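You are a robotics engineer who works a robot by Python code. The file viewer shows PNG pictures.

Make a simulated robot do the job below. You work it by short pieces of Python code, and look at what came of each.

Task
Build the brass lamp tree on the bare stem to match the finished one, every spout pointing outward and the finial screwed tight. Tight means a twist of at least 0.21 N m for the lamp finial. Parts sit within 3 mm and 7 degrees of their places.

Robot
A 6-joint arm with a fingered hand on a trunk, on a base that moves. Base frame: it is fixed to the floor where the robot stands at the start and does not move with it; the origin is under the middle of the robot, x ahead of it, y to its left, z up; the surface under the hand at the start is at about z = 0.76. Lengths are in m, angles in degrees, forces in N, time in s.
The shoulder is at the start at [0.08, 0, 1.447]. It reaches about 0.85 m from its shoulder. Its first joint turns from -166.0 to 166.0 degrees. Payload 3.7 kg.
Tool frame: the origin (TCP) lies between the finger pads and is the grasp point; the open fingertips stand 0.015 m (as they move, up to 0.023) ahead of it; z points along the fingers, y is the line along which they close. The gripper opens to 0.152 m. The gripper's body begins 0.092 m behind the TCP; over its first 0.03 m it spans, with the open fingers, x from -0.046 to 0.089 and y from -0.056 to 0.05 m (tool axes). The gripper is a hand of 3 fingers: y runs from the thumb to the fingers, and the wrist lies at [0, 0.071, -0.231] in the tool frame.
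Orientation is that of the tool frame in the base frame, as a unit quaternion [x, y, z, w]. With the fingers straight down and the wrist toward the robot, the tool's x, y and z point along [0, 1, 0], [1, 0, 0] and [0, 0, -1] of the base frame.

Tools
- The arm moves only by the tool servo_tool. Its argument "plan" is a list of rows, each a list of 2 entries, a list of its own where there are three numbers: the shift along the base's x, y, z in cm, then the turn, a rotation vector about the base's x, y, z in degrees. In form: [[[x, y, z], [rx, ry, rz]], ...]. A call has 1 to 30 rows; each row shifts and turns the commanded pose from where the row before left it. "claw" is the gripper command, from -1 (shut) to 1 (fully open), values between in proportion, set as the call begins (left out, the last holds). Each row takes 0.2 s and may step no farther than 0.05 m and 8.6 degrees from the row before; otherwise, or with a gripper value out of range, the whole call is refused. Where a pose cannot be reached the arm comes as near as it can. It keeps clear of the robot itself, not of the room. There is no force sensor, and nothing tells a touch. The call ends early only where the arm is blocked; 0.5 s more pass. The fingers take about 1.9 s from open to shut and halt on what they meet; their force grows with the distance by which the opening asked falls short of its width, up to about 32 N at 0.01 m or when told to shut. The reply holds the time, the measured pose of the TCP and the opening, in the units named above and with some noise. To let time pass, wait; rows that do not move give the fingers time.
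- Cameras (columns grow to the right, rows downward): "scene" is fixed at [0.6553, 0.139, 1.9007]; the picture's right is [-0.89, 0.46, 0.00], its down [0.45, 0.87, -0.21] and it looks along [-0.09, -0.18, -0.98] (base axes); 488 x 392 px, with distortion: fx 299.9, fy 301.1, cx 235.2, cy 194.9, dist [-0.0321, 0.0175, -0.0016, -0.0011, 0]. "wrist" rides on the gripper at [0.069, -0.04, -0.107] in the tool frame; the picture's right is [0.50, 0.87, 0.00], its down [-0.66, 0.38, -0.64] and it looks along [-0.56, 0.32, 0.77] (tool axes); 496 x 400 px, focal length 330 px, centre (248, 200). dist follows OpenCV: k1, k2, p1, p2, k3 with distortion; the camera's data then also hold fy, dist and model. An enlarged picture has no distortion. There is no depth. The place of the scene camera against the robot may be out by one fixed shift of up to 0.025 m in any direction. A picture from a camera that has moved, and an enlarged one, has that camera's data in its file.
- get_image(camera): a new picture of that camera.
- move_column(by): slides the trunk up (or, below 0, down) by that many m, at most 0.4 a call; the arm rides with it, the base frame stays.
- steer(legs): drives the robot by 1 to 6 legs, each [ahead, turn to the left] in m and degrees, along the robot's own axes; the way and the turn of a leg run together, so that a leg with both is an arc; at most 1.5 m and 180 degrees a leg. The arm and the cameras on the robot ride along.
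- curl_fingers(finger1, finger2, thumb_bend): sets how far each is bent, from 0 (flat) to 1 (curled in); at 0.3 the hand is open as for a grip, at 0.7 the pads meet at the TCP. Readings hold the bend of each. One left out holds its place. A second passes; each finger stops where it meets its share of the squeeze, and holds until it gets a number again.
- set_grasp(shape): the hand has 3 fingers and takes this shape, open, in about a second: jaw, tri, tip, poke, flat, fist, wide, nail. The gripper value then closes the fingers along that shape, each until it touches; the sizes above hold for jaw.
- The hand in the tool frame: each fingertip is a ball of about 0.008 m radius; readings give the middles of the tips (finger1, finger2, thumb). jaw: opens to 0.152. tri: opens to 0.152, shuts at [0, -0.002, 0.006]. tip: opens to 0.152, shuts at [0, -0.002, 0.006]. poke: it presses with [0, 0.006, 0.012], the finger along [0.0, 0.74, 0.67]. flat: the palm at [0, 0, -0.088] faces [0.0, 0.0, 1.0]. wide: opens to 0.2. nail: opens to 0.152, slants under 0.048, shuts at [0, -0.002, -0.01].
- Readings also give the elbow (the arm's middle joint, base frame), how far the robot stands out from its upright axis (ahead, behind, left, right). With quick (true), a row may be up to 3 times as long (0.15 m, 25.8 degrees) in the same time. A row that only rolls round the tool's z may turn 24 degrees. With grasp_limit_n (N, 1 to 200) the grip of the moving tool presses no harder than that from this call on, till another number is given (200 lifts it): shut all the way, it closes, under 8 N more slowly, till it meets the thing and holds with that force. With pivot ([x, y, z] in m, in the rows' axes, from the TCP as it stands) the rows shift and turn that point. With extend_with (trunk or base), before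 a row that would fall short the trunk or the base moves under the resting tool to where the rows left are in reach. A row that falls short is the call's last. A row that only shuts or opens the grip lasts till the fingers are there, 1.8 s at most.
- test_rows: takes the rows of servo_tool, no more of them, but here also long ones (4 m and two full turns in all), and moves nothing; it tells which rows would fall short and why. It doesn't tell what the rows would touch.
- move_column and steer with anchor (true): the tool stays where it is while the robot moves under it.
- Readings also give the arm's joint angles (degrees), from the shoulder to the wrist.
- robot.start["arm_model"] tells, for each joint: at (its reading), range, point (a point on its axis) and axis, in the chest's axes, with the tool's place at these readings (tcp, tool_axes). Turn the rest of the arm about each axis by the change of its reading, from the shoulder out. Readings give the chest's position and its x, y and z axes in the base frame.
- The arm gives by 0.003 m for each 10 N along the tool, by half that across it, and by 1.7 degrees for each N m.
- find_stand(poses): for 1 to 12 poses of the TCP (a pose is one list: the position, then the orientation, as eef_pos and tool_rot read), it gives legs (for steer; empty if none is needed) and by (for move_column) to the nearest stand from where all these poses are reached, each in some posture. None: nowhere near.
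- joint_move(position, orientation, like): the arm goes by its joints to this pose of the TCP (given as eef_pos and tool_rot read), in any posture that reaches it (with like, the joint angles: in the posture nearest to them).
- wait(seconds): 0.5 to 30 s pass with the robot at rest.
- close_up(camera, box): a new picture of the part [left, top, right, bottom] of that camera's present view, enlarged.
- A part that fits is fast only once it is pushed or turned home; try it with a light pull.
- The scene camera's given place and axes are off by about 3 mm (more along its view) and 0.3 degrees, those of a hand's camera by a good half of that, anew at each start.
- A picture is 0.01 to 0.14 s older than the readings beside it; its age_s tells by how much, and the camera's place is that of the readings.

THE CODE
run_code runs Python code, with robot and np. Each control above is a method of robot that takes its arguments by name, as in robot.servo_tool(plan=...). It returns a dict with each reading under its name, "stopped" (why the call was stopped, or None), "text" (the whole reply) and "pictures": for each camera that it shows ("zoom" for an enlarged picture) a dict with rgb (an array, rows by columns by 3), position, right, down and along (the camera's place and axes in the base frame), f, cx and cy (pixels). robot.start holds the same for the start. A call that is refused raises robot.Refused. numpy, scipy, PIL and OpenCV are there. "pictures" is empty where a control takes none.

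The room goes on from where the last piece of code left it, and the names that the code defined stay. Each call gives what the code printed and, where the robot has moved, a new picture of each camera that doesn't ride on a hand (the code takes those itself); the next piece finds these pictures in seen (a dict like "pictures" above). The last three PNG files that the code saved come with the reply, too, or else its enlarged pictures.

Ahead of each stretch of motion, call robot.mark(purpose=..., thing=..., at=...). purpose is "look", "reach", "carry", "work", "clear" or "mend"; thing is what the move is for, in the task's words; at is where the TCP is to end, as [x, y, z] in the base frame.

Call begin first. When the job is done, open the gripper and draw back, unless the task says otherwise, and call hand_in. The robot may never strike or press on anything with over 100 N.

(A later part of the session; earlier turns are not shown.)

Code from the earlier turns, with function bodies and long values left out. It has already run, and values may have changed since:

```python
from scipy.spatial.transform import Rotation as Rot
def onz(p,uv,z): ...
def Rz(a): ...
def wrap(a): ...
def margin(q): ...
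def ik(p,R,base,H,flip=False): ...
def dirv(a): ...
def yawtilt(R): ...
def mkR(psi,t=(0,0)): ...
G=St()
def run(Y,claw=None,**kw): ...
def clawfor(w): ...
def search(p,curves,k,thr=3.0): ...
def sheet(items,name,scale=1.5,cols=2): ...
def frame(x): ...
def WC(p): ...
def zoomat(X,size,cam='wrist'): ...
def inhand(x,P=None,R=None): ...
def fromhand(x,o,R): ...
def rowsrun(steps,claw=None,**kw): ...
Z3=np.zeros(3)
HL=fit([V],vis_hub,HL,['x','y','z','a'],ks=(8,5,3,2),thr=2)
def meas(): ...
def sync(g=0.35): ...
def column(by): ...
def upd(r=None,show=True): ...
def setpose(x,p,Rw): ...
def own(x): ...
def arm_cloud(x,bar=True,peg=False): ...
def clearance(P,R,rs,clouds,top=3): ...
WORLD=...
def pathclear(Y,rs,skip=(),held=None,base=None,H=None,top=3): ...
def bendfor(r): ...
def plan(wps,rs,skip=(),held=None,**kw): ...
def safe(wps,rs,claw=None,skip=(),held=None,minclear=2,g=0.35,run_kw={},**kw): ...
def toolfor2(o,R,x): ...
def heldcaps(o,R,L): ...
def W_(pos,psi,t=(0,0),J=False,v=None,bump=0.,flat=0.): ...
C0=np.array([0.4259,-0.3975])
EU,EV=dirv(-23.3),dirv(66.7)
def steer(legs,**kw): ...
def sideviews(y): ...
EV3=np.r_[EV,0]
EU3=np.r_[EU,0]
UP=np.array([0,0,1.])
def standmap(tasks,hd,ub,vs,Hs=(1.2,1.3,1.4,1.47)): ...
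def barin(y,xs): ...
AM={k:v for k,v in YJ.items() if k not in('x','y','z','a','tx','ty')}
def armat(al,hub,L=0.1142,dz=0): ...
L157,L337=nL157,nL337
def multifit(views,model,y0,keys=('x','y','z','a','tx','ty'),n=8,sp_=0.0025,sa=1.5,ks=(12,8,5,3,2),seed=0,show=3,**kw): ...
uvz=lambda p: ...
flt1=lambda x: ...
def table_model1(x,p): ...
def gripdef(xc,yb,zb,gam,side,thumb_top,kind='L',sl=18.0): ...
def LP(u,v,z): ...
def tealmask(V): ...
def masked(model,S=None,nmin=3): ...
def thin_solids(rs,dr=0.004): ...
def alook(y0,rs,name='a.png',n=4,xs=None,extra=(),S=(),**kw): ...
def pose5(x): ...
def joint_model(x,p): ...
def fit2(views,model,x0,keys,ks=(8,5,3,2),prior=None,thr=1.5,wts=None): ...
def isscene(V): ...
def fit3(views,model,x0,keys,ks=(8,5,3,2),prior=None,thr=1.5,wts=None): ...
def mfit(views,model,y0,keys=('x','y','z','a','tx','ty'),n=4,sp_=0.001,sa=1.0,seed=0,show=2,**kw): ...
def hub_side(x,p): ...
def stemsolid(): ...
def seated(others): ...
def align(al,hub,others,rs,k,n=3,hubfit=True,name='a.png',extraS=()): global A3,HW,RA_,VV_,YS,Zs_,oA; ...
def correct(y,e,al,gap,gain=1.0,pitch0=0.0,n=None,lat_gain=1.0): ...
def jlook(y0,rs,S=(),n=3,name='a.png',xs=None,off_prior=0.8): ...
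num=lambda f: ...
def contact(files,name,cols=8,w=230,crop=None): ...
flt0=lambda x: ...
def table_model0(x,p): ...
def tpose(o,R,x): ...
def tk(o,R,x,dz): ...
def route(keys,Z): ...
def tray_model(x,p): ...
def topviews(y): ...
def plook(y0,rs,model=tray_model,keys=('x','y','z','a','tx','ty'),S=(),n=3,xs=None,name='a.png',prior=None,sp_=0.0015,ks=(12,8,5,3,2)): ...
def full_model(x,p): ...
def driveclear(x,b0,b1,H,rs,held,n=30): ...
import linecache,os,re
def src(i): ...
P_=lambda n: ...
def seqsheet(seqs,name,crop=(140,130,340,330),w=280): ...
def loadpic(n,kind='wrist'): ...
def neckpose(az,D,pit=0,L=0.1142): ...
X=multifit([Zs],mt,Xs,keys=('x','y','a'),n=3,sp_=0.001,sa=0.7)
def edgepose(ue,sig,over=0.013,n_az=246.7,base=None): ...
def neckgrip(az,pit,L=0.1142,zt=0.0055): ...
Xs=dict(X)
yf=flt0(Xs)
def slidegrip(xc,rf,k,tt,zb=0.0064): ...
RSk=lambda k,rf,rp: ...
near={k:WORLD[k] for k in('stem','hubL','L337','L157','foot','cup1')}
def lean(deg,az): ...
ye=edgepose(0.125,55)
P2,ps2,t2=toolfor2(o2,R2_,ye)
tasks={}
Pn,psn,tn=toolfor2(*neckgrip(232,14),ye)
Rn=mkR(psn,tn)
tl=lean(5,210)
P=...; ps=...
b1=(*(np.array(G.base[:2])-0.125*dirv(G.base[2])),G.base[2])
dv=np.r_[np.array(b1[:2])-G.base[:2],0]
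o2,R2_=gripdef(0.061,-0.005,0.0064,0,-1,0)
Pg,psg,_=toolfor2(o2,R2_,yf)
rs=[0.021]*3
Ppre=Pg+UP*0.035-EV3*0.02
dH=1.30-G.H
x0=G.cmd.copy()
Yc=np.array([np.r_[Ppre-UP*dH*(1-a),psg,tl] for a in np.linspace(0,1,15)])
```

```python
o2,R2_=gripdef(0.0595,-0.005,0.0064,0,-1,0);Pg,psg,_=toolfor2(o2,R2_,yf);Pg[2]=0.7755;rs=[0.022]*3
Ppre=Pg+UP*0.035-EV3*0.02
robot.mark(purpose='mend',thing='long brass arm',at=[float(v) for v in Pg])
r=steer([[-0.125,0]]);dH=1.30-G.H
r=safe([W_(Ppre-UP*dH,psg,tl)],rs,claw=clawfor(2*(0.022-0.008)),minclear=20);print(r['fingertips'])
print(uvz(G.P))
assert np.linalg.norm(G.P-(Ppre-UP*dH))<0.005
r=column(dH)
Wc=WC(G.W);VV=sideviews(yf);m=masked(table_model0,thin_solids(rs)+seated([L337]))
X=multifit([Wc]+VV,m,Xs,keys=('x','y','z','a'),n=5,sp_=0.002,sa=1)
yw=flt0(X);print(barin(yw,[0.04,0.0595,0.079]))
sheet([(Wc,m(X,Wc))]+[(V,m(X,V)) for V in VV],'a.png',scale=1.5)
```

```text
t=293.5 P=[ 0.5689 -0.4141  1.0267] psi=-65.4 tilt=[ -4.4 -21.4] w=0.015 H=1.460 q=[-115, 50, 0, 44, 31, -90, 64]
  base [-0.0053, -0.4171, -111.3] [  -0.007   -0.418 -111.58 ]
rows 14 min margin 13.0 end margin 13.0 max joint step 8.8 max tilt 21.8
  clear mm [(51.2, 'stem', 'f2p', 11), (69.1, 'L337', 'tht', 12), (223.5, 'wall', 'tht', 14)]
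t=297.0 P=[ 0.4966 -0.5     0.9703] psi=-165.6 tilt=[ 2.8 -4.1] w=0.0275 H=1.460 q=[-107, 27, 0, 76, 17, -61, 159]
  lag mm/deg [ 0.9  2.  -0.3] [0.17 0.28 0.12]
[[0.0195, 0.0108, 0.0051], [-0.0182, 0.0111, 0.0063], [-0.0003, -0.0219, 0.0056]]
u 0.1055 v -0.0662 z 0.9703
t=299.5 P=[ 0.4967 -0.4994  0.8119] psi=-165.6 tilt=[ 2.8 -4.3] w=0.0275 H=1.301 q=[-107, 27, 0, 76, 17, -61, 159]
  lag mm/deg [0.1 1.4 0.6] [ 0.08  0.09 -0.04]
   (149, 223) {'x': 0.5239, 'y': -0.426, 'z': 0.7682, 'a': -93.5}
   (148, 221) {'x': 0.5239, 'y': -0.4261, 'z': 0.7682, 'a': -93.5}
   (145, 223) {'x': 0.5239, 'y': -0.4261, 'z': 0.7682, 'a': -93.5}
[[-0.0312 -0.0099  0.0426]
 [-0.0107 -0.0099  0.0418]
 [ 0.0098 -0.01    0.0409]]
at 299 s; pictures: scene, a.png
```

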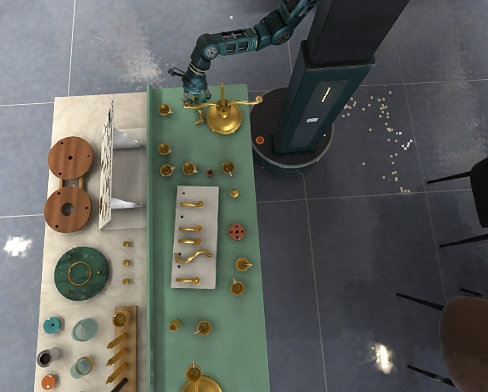

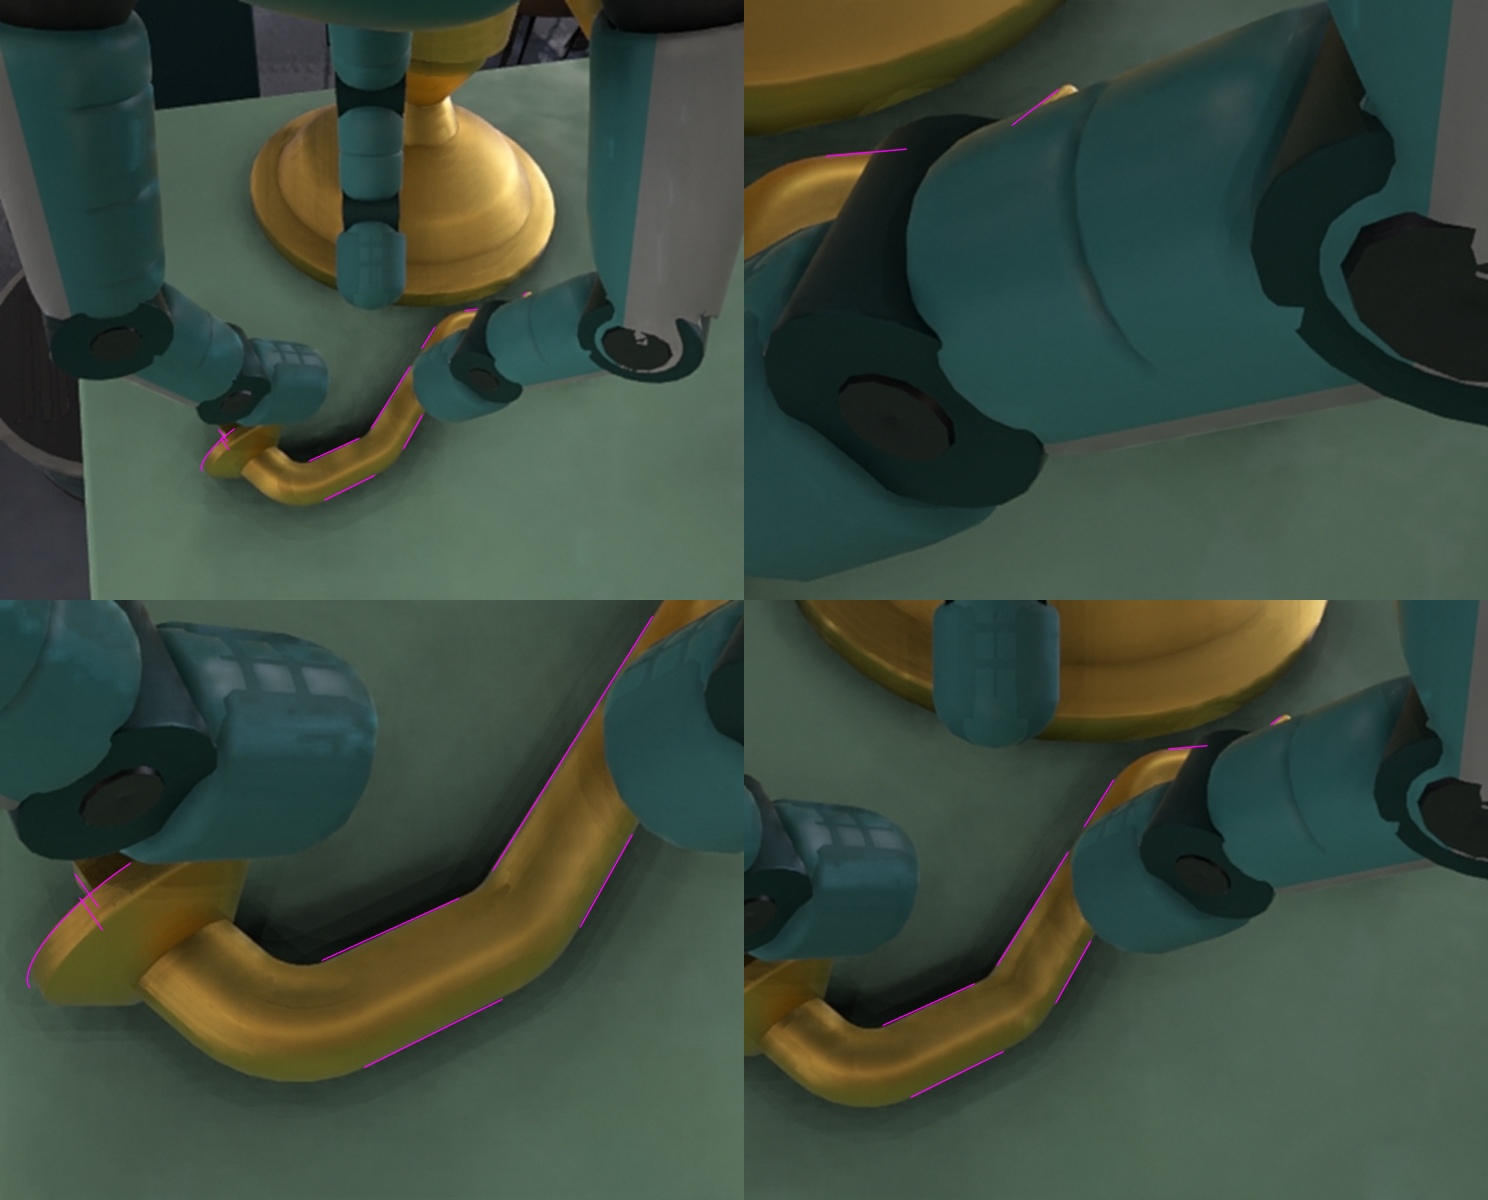

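```python
Xw=dict(X);Pg,psg,_=toolfor2(o2,R2_,yw);print(Pg)
d=Pg+UP*0.0012-G.P;print(d)
dl=d*[1,1,0]
r=rowsrun([(dl*0.45+UP*d[2]*0.2,Z3),(dl*0.4+UP*d[2]*0.3,Z3),(dl*0.15+UP*d[2]*0.25,Z3),(UP*d[2]*0.17,Z3),(UP*d[2]*0.08,Z3)])
def tlook2(X0,rs,model=table_model0,ff=flt0,S=(),xs=(0.04,0.0595,0.079),keys=('x','y','z','a'),n=4):
    y0=ff(X0);Wc=WC(G.W);VV=sideviews(y0);m=masked(model,thin_solids(rs)+list(S))
    X=multifit([Wc]+VV,m,X0,keys=keys,n=n,sp_=0.001,sa=0.7,ks=(8,5,3,2),show=2)
    print(barin(ff(X),xs),G.last['fingertips'])
    sheet([(Wc,m(X,Wc))]+[(V,m(X,V)) for V in VV],'a.png',scale=1.5);return X
X=tlook2(Xw,rs)
```

```text
[ 0.5024 -0.4856  0.7782]
[ 0.0057  0.0138 -0.0325]
t=300.9 P=[ 0.5026 -0.4864  0.7788] psi=-165.5 tilt=[ 2.6 -4.2] w=0.0275 H=1.301 q=[-108, 28, 0, 68, 17, -53, 158]
  cmd [   0.5029   -0.4866    0.7782 -165.6778    2.6451   -4.3055] lag mm [-0.2 -0.   0.4]
   (242, 394) {'x': 0.5243, 'y': -0.4281, 'z': 0.7667, 'a': -93.9}
   (241, 394) {'x': 0.5243, 'y': -0.4281, 'z': 0.7667, 'a': -93.9}
[[-0.0192 -0.0034  0.01  ]
 [ 0.0013 -0.0033  0.0092]
 [ 0.0218 -0.0032  0.0084]] [[0.0175, 0.0097, 0.0055], [-0.0182, 0.0111, 0.0063], [-0.0003, -0.0219, 0.0056]]
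at 301 s; pictures: scene, a.png
```

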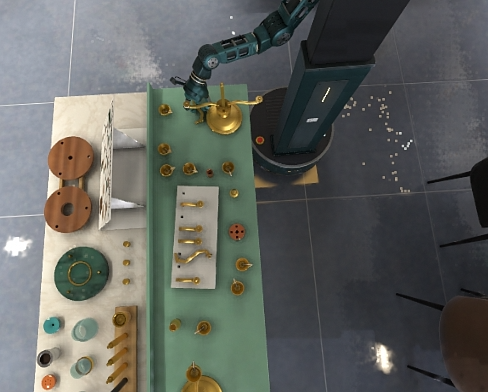

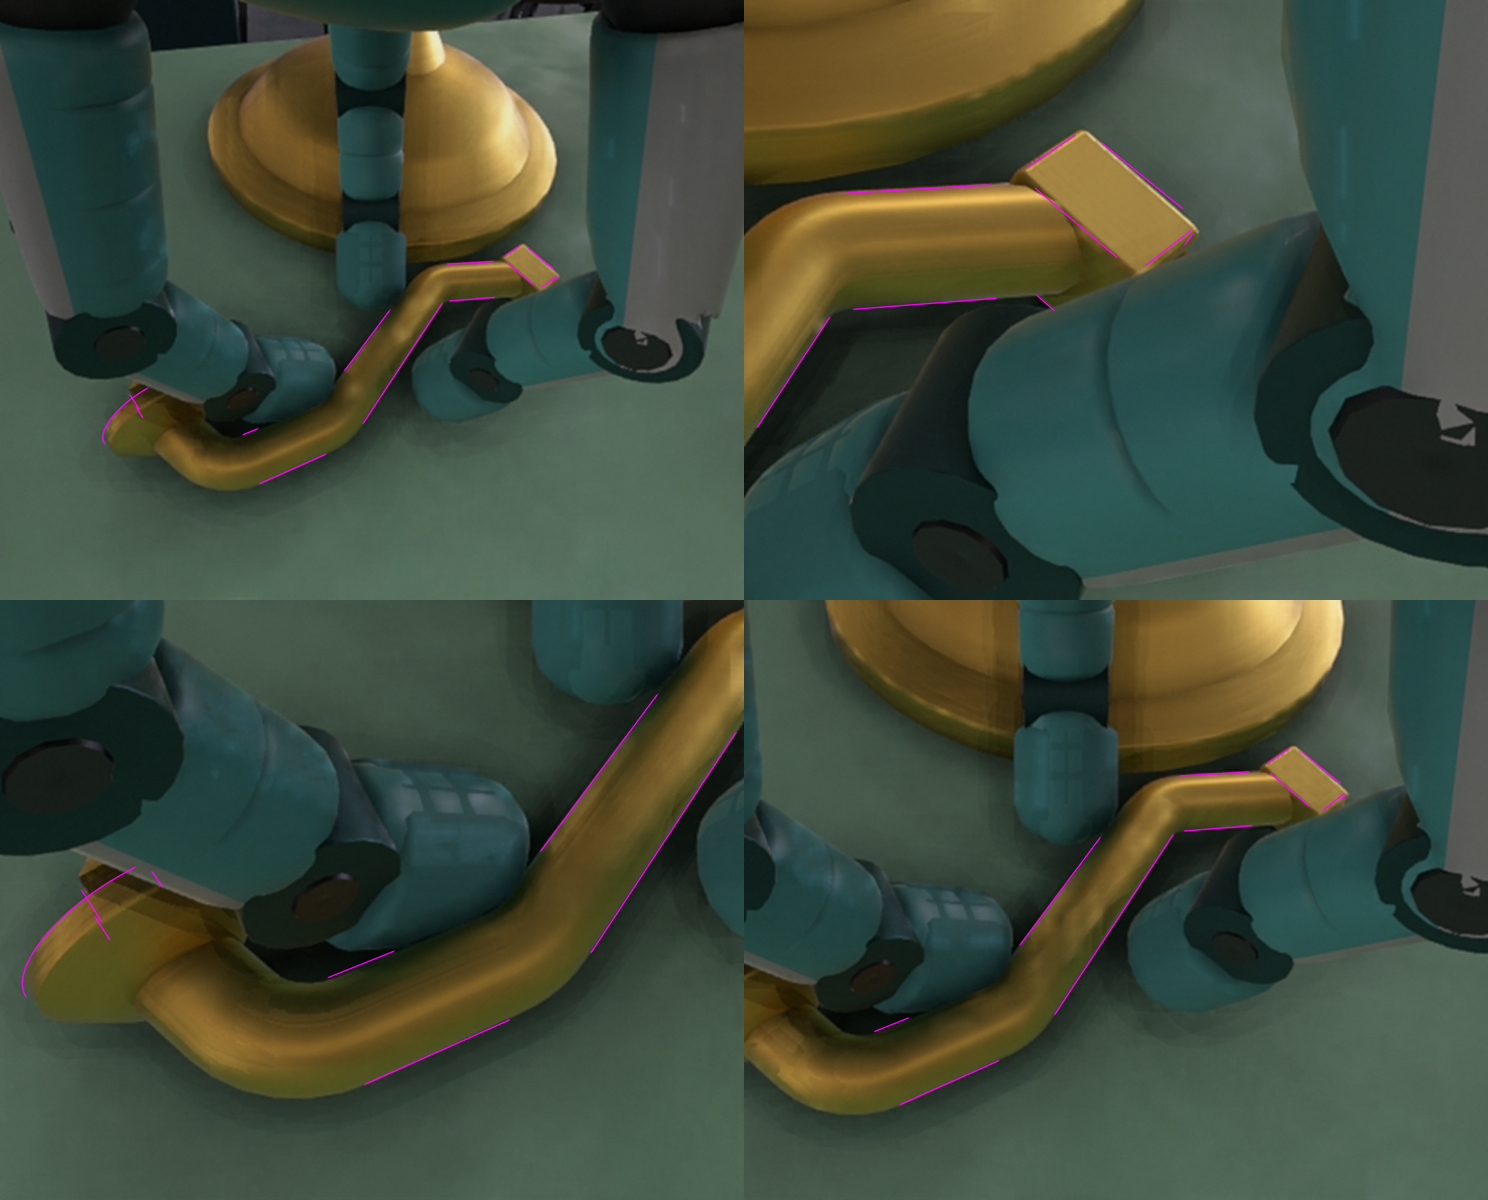

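```python
Xw=dict(X);yw=flt0(X)
d=G.R@[-0.004,0,0];d[2]=0
r=rowsrun([(d*0.7-UP*0.0006,Z3),(d*0.3-UP*0.0012,Z3)])
r=robot.curl_fingers(thumb_bend=bendfor(0.0112));upd(r);print(r['bend'],r['fingertips'])
rs=[0.022,0.022,0.0145]
X=tlook2(Xw,rs,xs=(0.036,0.0555,0.075))
```

```text
t=301.6 P=[ 0.5015 -0.4827  0.7772] psi=-165.5 tilt=[ 2.5 -4.3] w=0.028 H=1.301 q=[-109, 27, 0, 68, 16, -53, 159]
  cmd [   0.5019   -0.4827    0.7764 -165.6778    2.6451   -4.3055] lag mm [-0.3 -0.2  0.4]
t=302.8 P=[ 0.5015 -0.4819  0.7785] psi=-165.6 tilt=[ 2.6 -4.3] w=0.0166 H=1.301 q=[-109, 27, 0, 68, 16, -53, 159]
[0.62, 0.62, 0.67] [[0.0204, 0.0126, 0.0053], [-0.0203, 0.011, 0.0064], [0.0, -0.0125, 0.0059]]
   (83, 300) {'x': 0.524, 'y': -0.4274, 'z': 0.7678, 'a': -93.3}
   (81, 300) {'x': 0.524, 'y': -0.4273, 'z': 0.7677, 'a': -93.3}
[[-0.0193 -0.0037  0.0086]
 [ 0.0012 -0.0038  0.0078]
 [ 0.0217 -0.0039  0.0071]] [[0.0204, 0.0126, 0.0053], [-0.0203, 0.011, 0.0064], [0.0, -0.0125, 0.0059]]
at 303 s; pictures: scene, a.png
```

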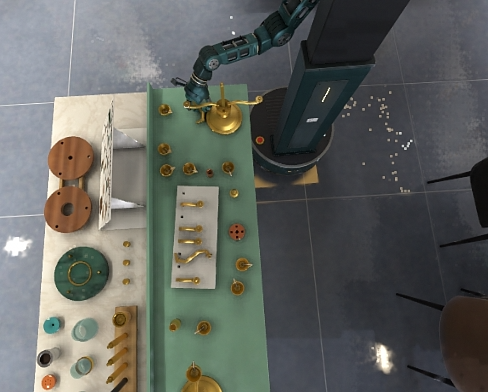

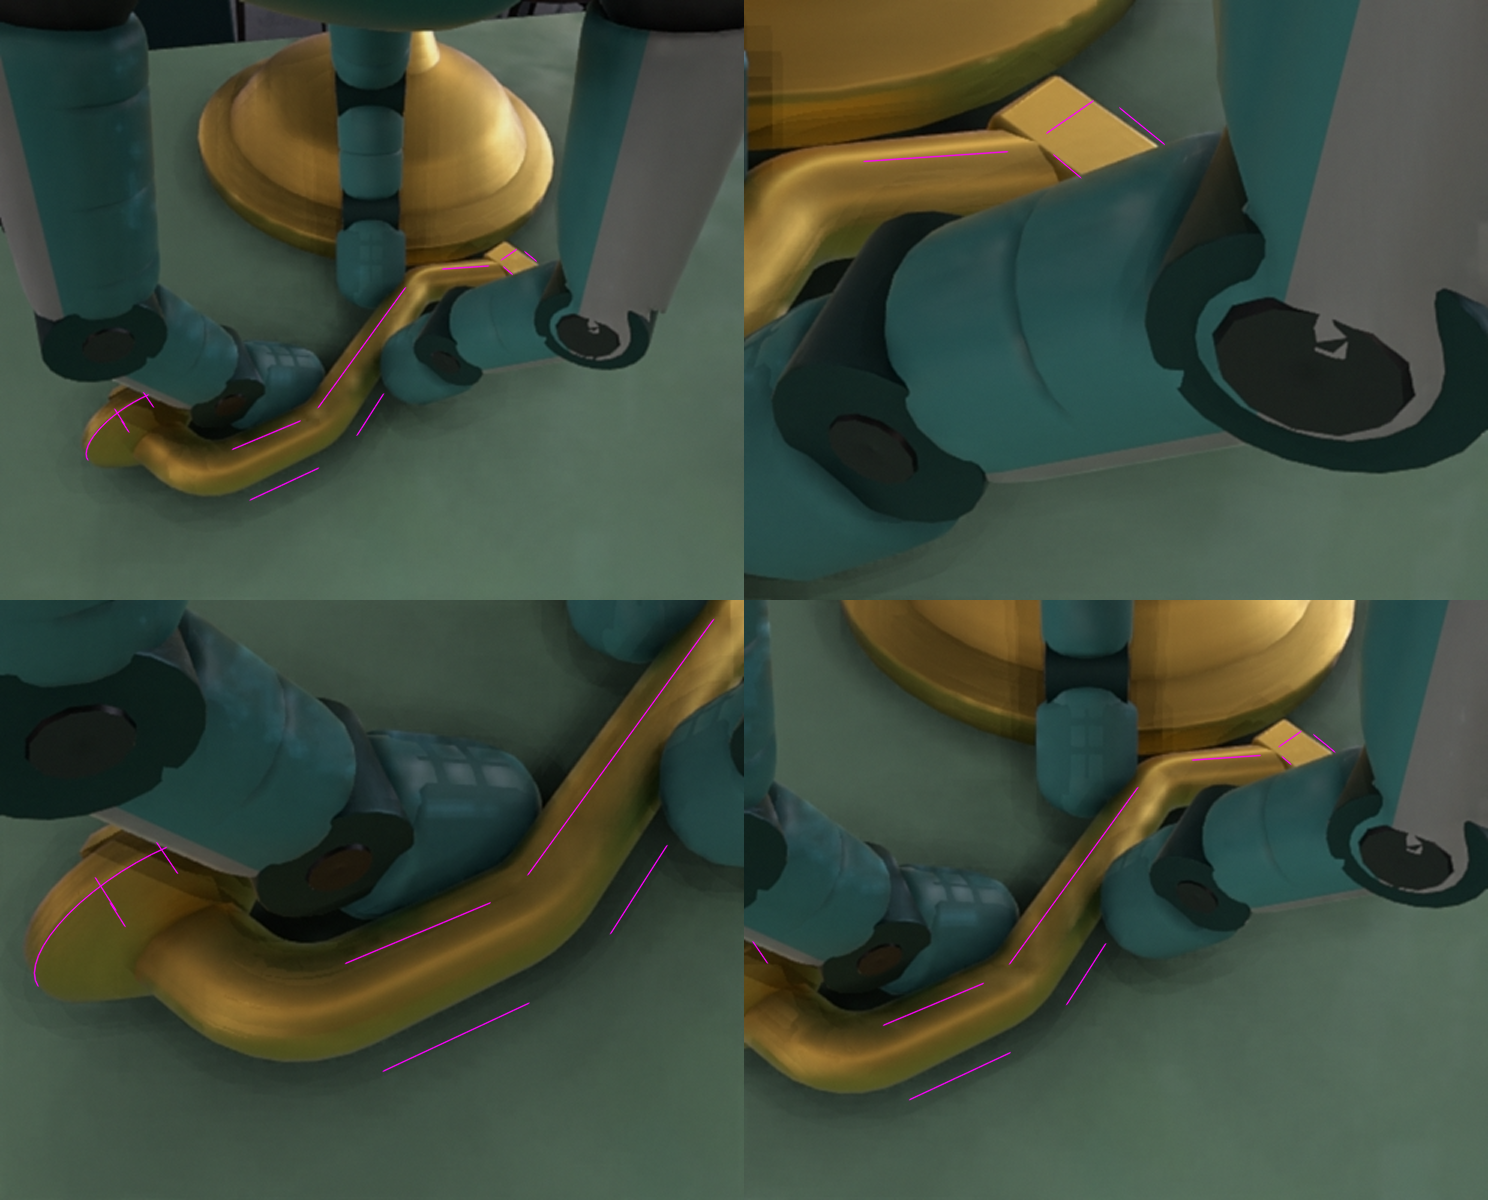

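```python
sh_=G.R@[0,0.0035,0];X0=dict(Xw,x=Xw['x']+sh_[0],y=Xw['y']+sh_[1])
y0=flt0(X0);Wc=WC(G.W);VV=sideviews(y0);m=masked(full_model,thin_solids(rs))
y=mfit([Wc]+VV,m,y0,n=8,sp_=0.001,sa=1.0,ks=(12,8,5,3,2),show=4)
print(barin(y,(0.036,0.0555,0.075)),frame(y)[1].round(3))
Zs=zoomat(LP(0.09,-0.06,0.765),0.28,'scene')
sheet([(Wc,m(y,Wc)),(VV[0],m(y,VV[0])),(VV[1],m(y,VV[1])),(Zs,full_model(y,Zs))],'a.png',scale=1.5)
```

```text
125 {'x': 0.519, 'y': -0.4265, 'z': 0.7677, 'a': -87.4, 'tx': -2.7, 'ty': -91.6}
   125 {'x': 0.5189, 'y': -0.4265, 'z': 0.7675, 'a': -88.1, 'tx': -2.9, 'ty': -90.9}
   121 {'x': 0.5189, 'y': -0.4265, 'z': 0.7675, 'a': -88.2, 'tx': -3.0, 'ty': -90.9}
   120 {'x': 0.519, 'y': -0.4266, 'z': 0.7677, 'a': -87.6, 'tx': -2.8, 'ty': -91.3}
[[-0.0204  0.0004  0.0093]
 [-0.0001 -0.0004  0.0072]
 [ 0.0203 -0.0013  0.0052]] [[-0.031 -0.026 -0.999]
 [-0.997  0.074  0.029]
 [ 0.074  0.997 -0.028]]
at 303 s; pictures: a.png
```

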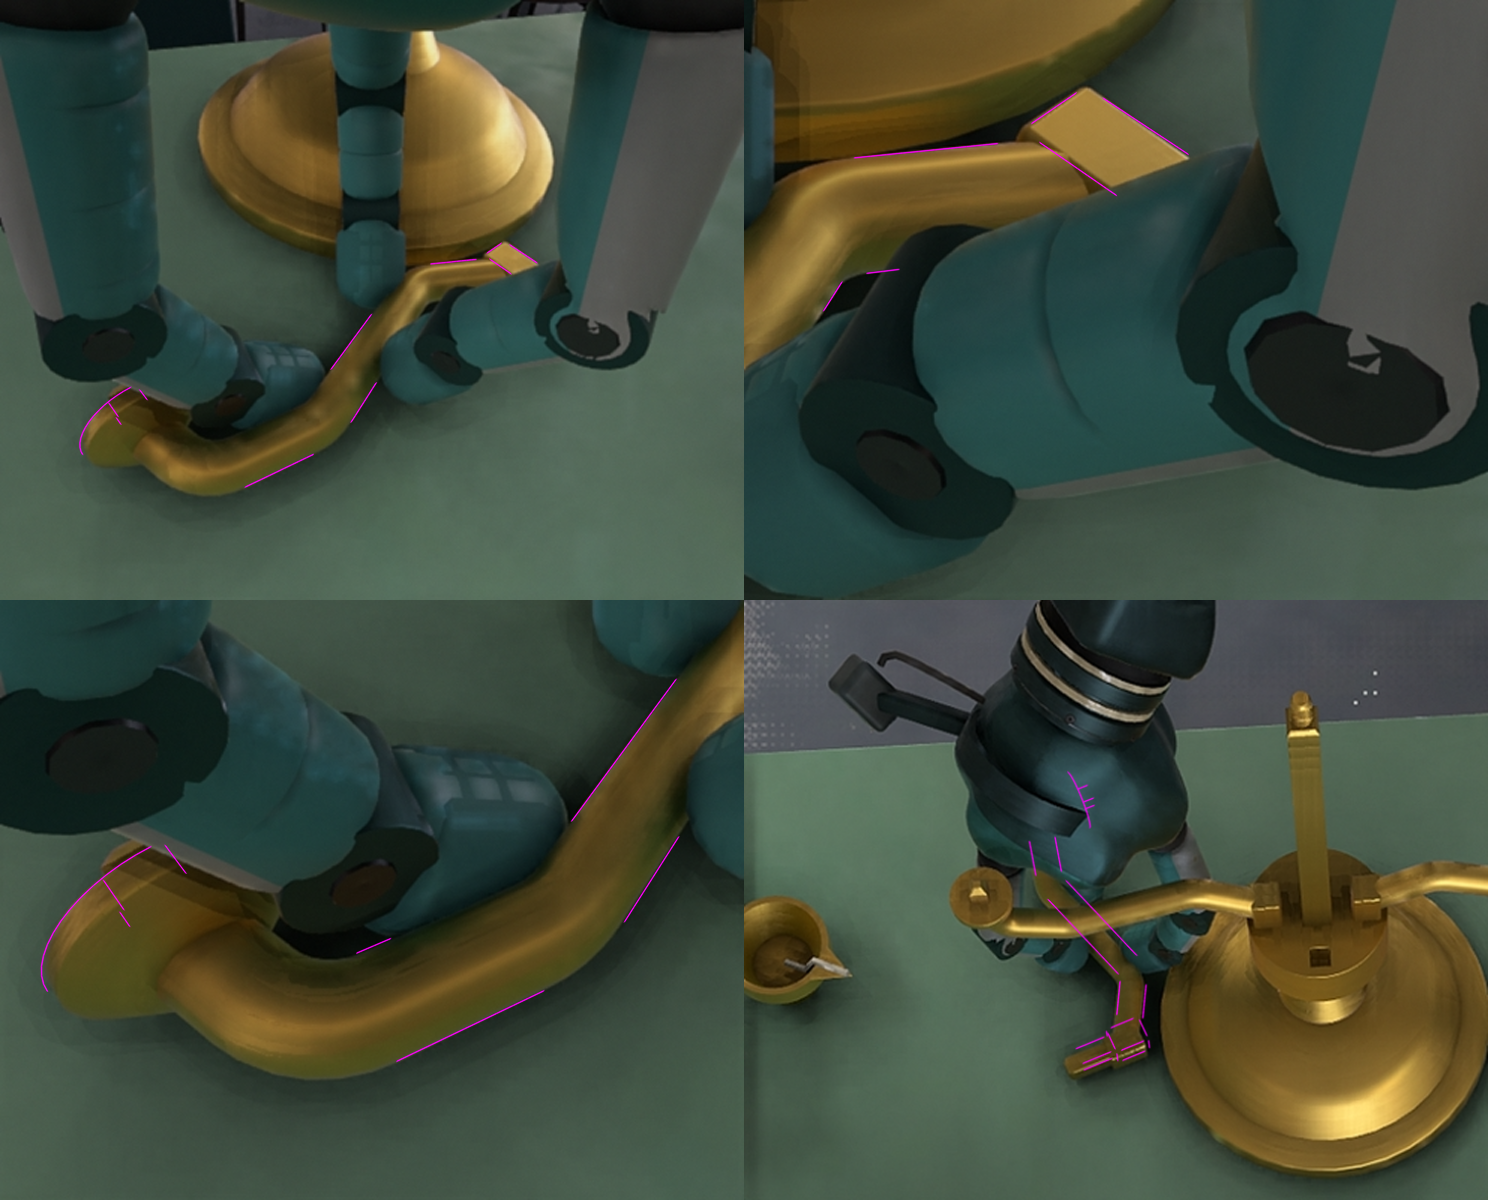

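```python
X=multifit([Wc]+VV,masked(table_model0,thin_solids(rs)),dict(x=0.520,y=-0.4265,z=0.7675,a=-92),keys=('x','y','z','a'),n=4,sp_=0.001,sa=0.7,ks=(8,5,3,2),show=2)
yt=flt0(X);A3=dict(yt);oA,RA_=inhand(yt)
neckpt=lambda y: frame(y)[0]+frame(y)[1]@[0.111,0,0.020]
da=wrap(-78.3-X['a']);N0=neckpt(yt);Nt=LP(0.125,-0.150,N0[2])+np.array([-0.002,-0.004,0])+EV3*0.0
Pt=Nt+Rz(da)@(G.P-N0);d=Pt-G.P;print(da,uvz(N0),uvz(Nt),d)
Rt=Rz(da)@mkR(G.cmd[3],G.cmd[4:]);y_,t_=yawtilt(Rt)
Y,ok,c=plan([W_(G.cmd[:3]+d*0.35+EU3*0.008+UP*0.0004,G.cmd[3]+2,G.cmd[4:],v=0.012),W_(G.cmd[:3]+d+UP*0.0004,y_,t_,v=0.016)],rs,skip=('a6',),held=heldcaps(oA,RA_,0.1142))
assert ok and c>0
robot.mark(purpose='mend',thing='long brass arm',at=[float(v) for v in Pt])
r=run(Y);sync();print(r['fingertips'])
y0=fromhand(A3,oA,RA_);o,R=frame(y0);X0=dict(X,x=o[0],y=o[1],a=X['a']+da)
X=tlook2(X0,rs,xs=(0.036,0.0555,0.075))
```

```text
(120, 285) {'x': 0.5191, 'y': -0.4263, 'z': 0.7662, 'a': -92.6}
   (120, 285) {'x': 0.5184, 'y': -0.4258, 'z': 0.766, 'a': -92.2}
14.30012967785268 u 0.1175 v -0.1003 z 0.7720 u 0.1247 v -0.1545 z 0.7720 [-0.0284 -0.0525  0.    ]
rows 6 min margin 15.2 end margin 38.5 max joint step 6.9 max tilt 5.1
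  clear mm [(4.8, 'foot', 'held', 1), (10.5, 'L337', 'palm', 1), (23.7, 'hubL', 'f2p', 1)]
t=304.2 P=[ 0.4739 -0.5342  0.7772] psi=-151.3 tilt=[ 3.4 -3.6] w=0.0162 H=1.301 q=[-100, 25, 0, 71, 32, -64, 134]
  lag mm/deg [ 0.7  1.  -0. ] [ 0.15 -0.3  -0.14]
[[0.0201, 0.0122, 0.0057], [-0.0192, 0.0124, 0.0074], [0.0005, -0.0116, 0.0054]]
   (121, 296) {'x': 0.4754, 'y': -0.4756, 'z': 0.7658, 'a': -76.8}
   (121, 301) {'x': 0.4755, 'y': -0.4758, 'z': 0.7659, 'a': -76.8}
[[-0.0215  0.0013  0.0088]
 [-0.001   0.0004  0.0082]
 [ 0.0194 -0.0005  0.0076]] [[0.0201, 0.0122, 0.0057], [-0.0192, 0.0124, 0.0074], [0.0005, -0.0116, 0.0054]]
at 304 s; pictures: scene, a.png
```

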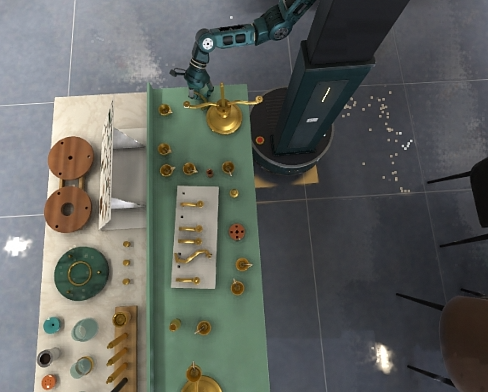

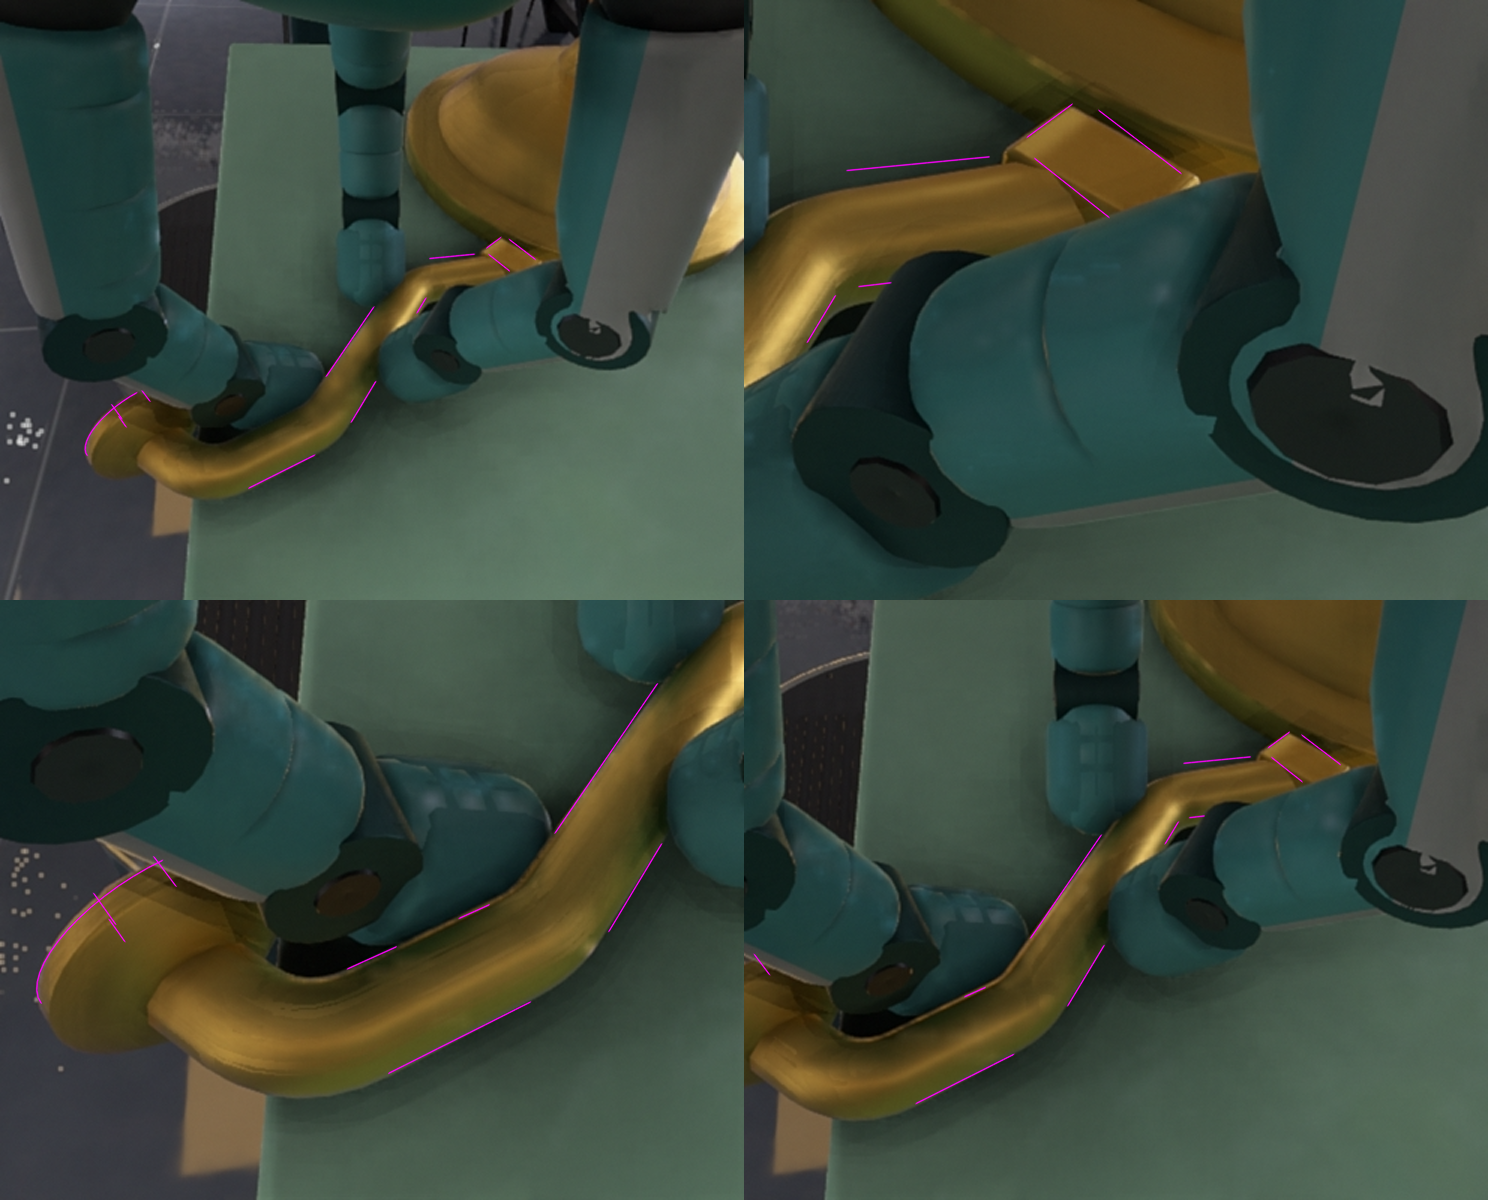

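```python
RF=np.array([[1,0,0],[0,0,-1.],[0,1,0]])
def ff6(x,L=0.1142): o,R=frame(x);return dict(setpose(dict(AM,L=L),o,R@RF),peg=1)
def toflat(y): o,R=frame(y);return {k:v for k,v in setpose({},o,R@RF.T).items()}
def flat_model(x,p):
    y=ff6(x)
    if 'vis' in x: y['vis']=ff6(x['vis'])
    return full_model(y,p)
def edge_v(V,us,ztab,v0=-0.153):
    c=[np.array([LP(u,v0,ztab) for u in us])];e,n,w=search(V,c,14,3);pts=np.array([onz(V,q,ztab) for q in e[w>0]]);return np.median((pts[:,:2]-C0)@EV),len(pts)
def flook(x0,rs,n=5,sp_=0.001,sa=1.2,scene=False):
    y0=ff6(x0);Wc=WC(G.W);VV=sideviews(y0);m=masked(flat_model,thin_solids(rs))
    x=mfit([Wc]+VV,m,dict(x0),n=n,sp_=sp_,sa=sa,ks=(12,8,5,3,2),show=2);y=ff6(x);o,R=frame(y)
    print('own',own(x),'a',round(x['a'],1),'heights',[(s,(o+R@[s,0,h])[2].round(4)) for s,h in ((0,0.008),(0.0284,0.0237),(0.0825,0.0061),(0.108,0.0123),(0.1142,0.034))],'neck',uvz(neckpt(y)))
    sheet([(Wc,m(x,Wc))]+[(V,m(x,V)) for V in VV],'a.png',scale=1.5);return x
xf=flook(toflat(flt0(X)),rs)
for zt in (0.760,0.762): print(zt,edge_v(WC(G.W),np.linspace(0.135,0.16,12),zt),edge_v(WC(G.W),np.linspace(-0.05,0.05,12),zt))
```

```text
141 {'x': 0.4762, 'y': -0.4764, 'z': 0.7679, 'a': -76.8, 'tx': -1.4, 'ty': -7.3}
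   132 {'x': 0.4761, 'y': -0.4763, 'z': 0.7678, 'a': -76.8, 'tx': -1.2, 'ty': -7.2}
own [ 6.78 -3.01] a -76.8 heights [(0, np.float64(0.7669)), (0.0284, np.float64(0.7666)), (0.0825, np.float64(0.7715)), (0.108, np.float64(0.7721)), (0.1142, np.float64(0.7698))] neck u 0.1272 v -0.1537 z 0.7713
0.76 (np.float64(-0.15415053788321992), 8) (np.float64(-0.15423018555923554), 11)
0.762 (np.float64(-0.1536586677251379), 7) (np.float64(-0.15375453097051509), 12)
at 304 s; pictures: a.png
```

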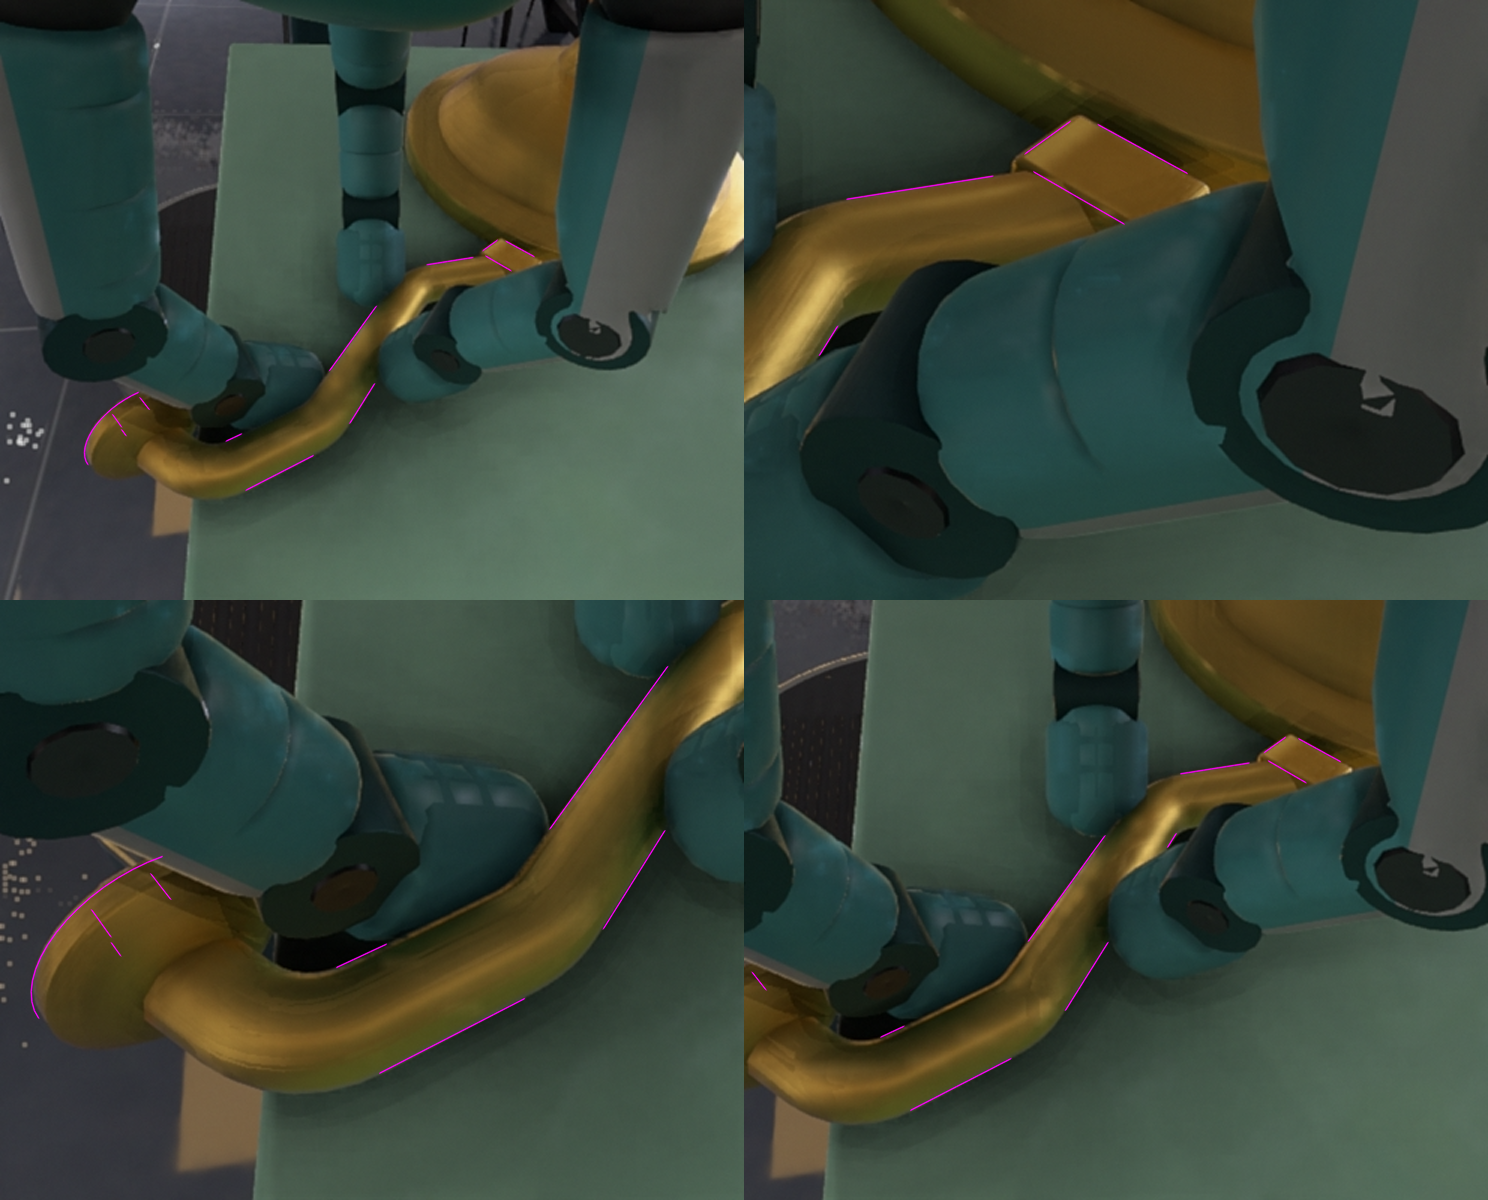

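```python
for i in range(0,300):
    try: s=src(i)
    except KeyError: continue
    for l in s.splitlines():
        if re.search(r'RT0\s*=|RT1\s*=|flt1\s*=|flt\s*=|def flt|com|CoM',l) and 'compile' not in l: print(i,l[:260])
Zt=zoomat(np.array([0.775,0.045,0.795]),0.17,'scene')
sheet([Zt,zoomat(neckpt(ff6(xf)),0.05)],'a.png',scale=2)
```

```text
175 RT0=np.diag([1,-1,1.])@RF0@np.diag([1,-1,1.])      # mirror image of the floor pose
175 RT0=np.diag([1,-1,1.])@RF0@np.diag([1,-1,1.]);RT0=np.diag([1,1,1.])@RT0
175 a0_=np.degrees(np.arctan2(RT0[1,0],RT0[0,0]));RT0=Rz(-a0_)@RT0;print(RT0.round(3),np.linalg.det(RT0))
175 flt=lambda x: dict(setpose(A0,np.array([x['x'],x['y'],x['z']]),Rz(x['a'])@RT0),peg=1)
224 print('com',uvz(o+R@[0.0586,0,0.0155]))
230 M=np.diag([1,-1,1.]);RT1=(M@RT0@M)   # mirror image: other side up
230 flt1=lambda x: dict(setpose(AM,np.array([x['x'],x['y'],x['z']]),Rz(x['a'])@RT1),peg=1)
at 304 s; pictures: a.png
```

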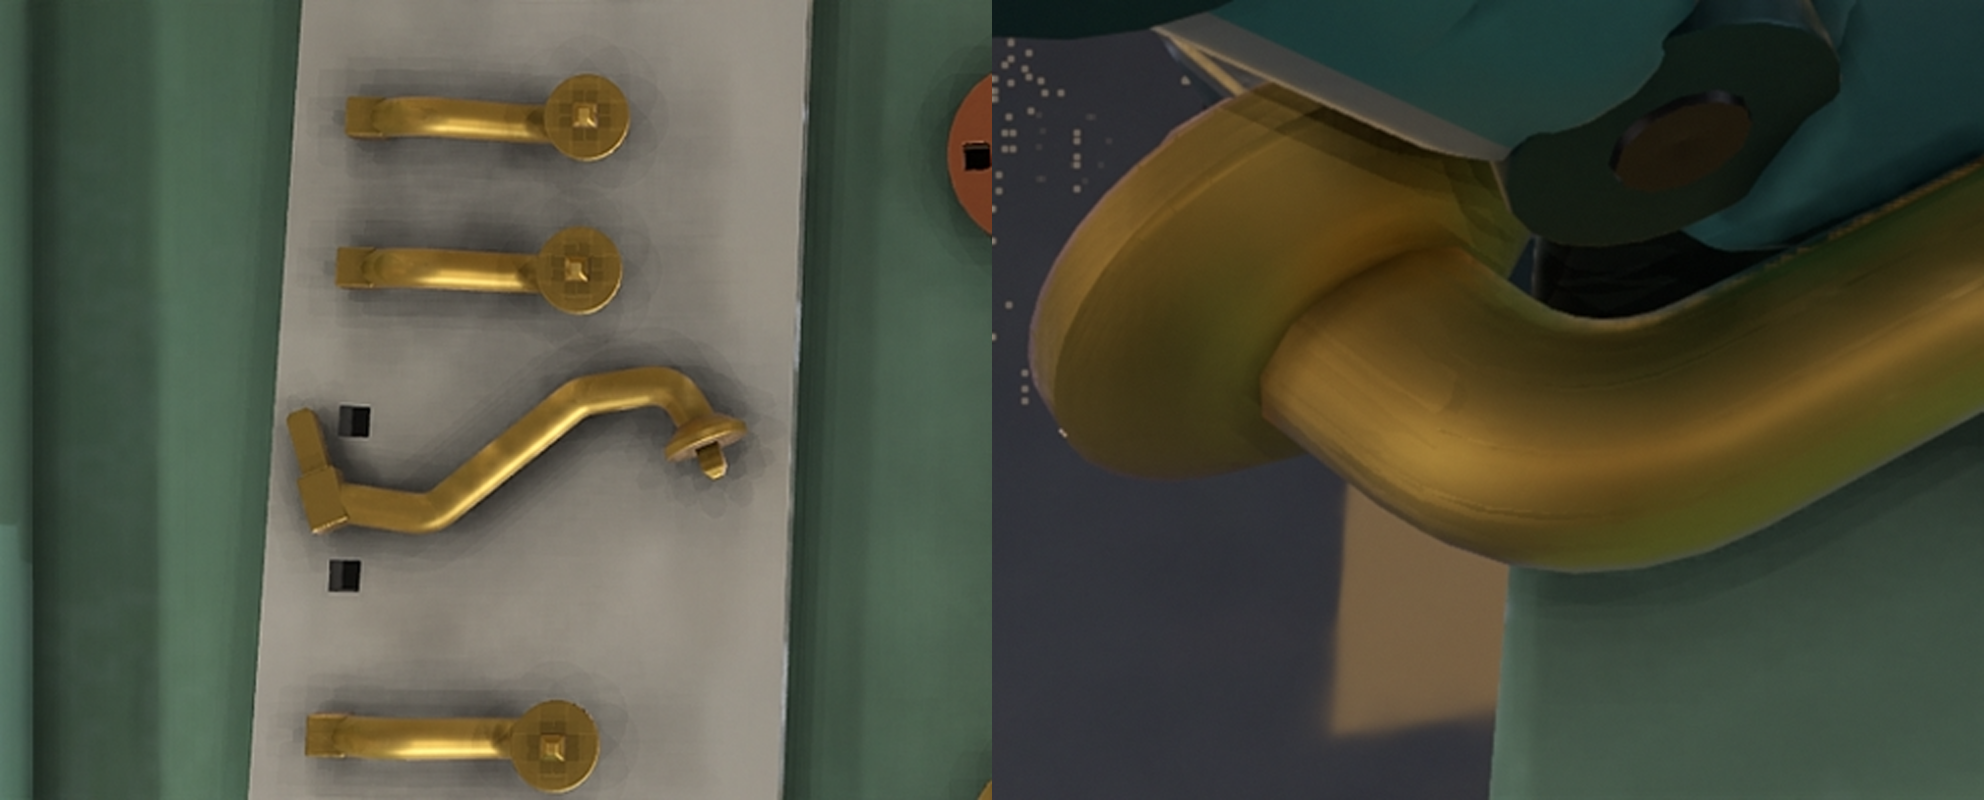

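```python
y=ff6(xf);oA,RA_=inhand(y);A3=dict(y)
r=rowsrun([(-EV3*0.0045,Z3),(-EV3*0.005,Z3),(-EV3*0.0025,Z3)])
xf=flook(toflat(fromhand(A3,oA,RA_)),rs,n=3);print(edge_v(WC(G.W),np.linspace(-0.05,0.05,12),0.7608))
```

```text
t=305.2 P=[ 0.4691 -0.5446  0.7772] psi=-151.2 tilt=[ 3.3 -3.5] w=0.0162 H=1.301 q=[-98, 25, 0, 72, 32, -65, 133]
  cmd [   0.469    -0.5458    0.7768 -151.3244    3.5232   -3.5683] lag mm [-0.7  1.   0.1]
   148 {'x': 0.4708, 'y': -0.4868, 'z': 0.7681, 'a': -76.4, 'tx': -0.9, 'ty': -8.9}
   144 {'x': 0.4708, 'y': -0.4868, 'z': 0.7681, 'a': -76.4, 'tx': -0.9, 'ty': -8.8}
own [ 8.48 -2.97] a -76.4 heights [(0, np.float64(0.7669)), (0.0284, np.float64(0.7661)), (0.0825, np.float64(0.7715)), (0.108, np.float64(0.7719)), (0.1142, np.float64(0.769))] neck u 0.1270 v -0.1651 z 0.7709
(np.float64(-0.15328937048308997), 12)
at 305 s; pictures: scene, a.png
```

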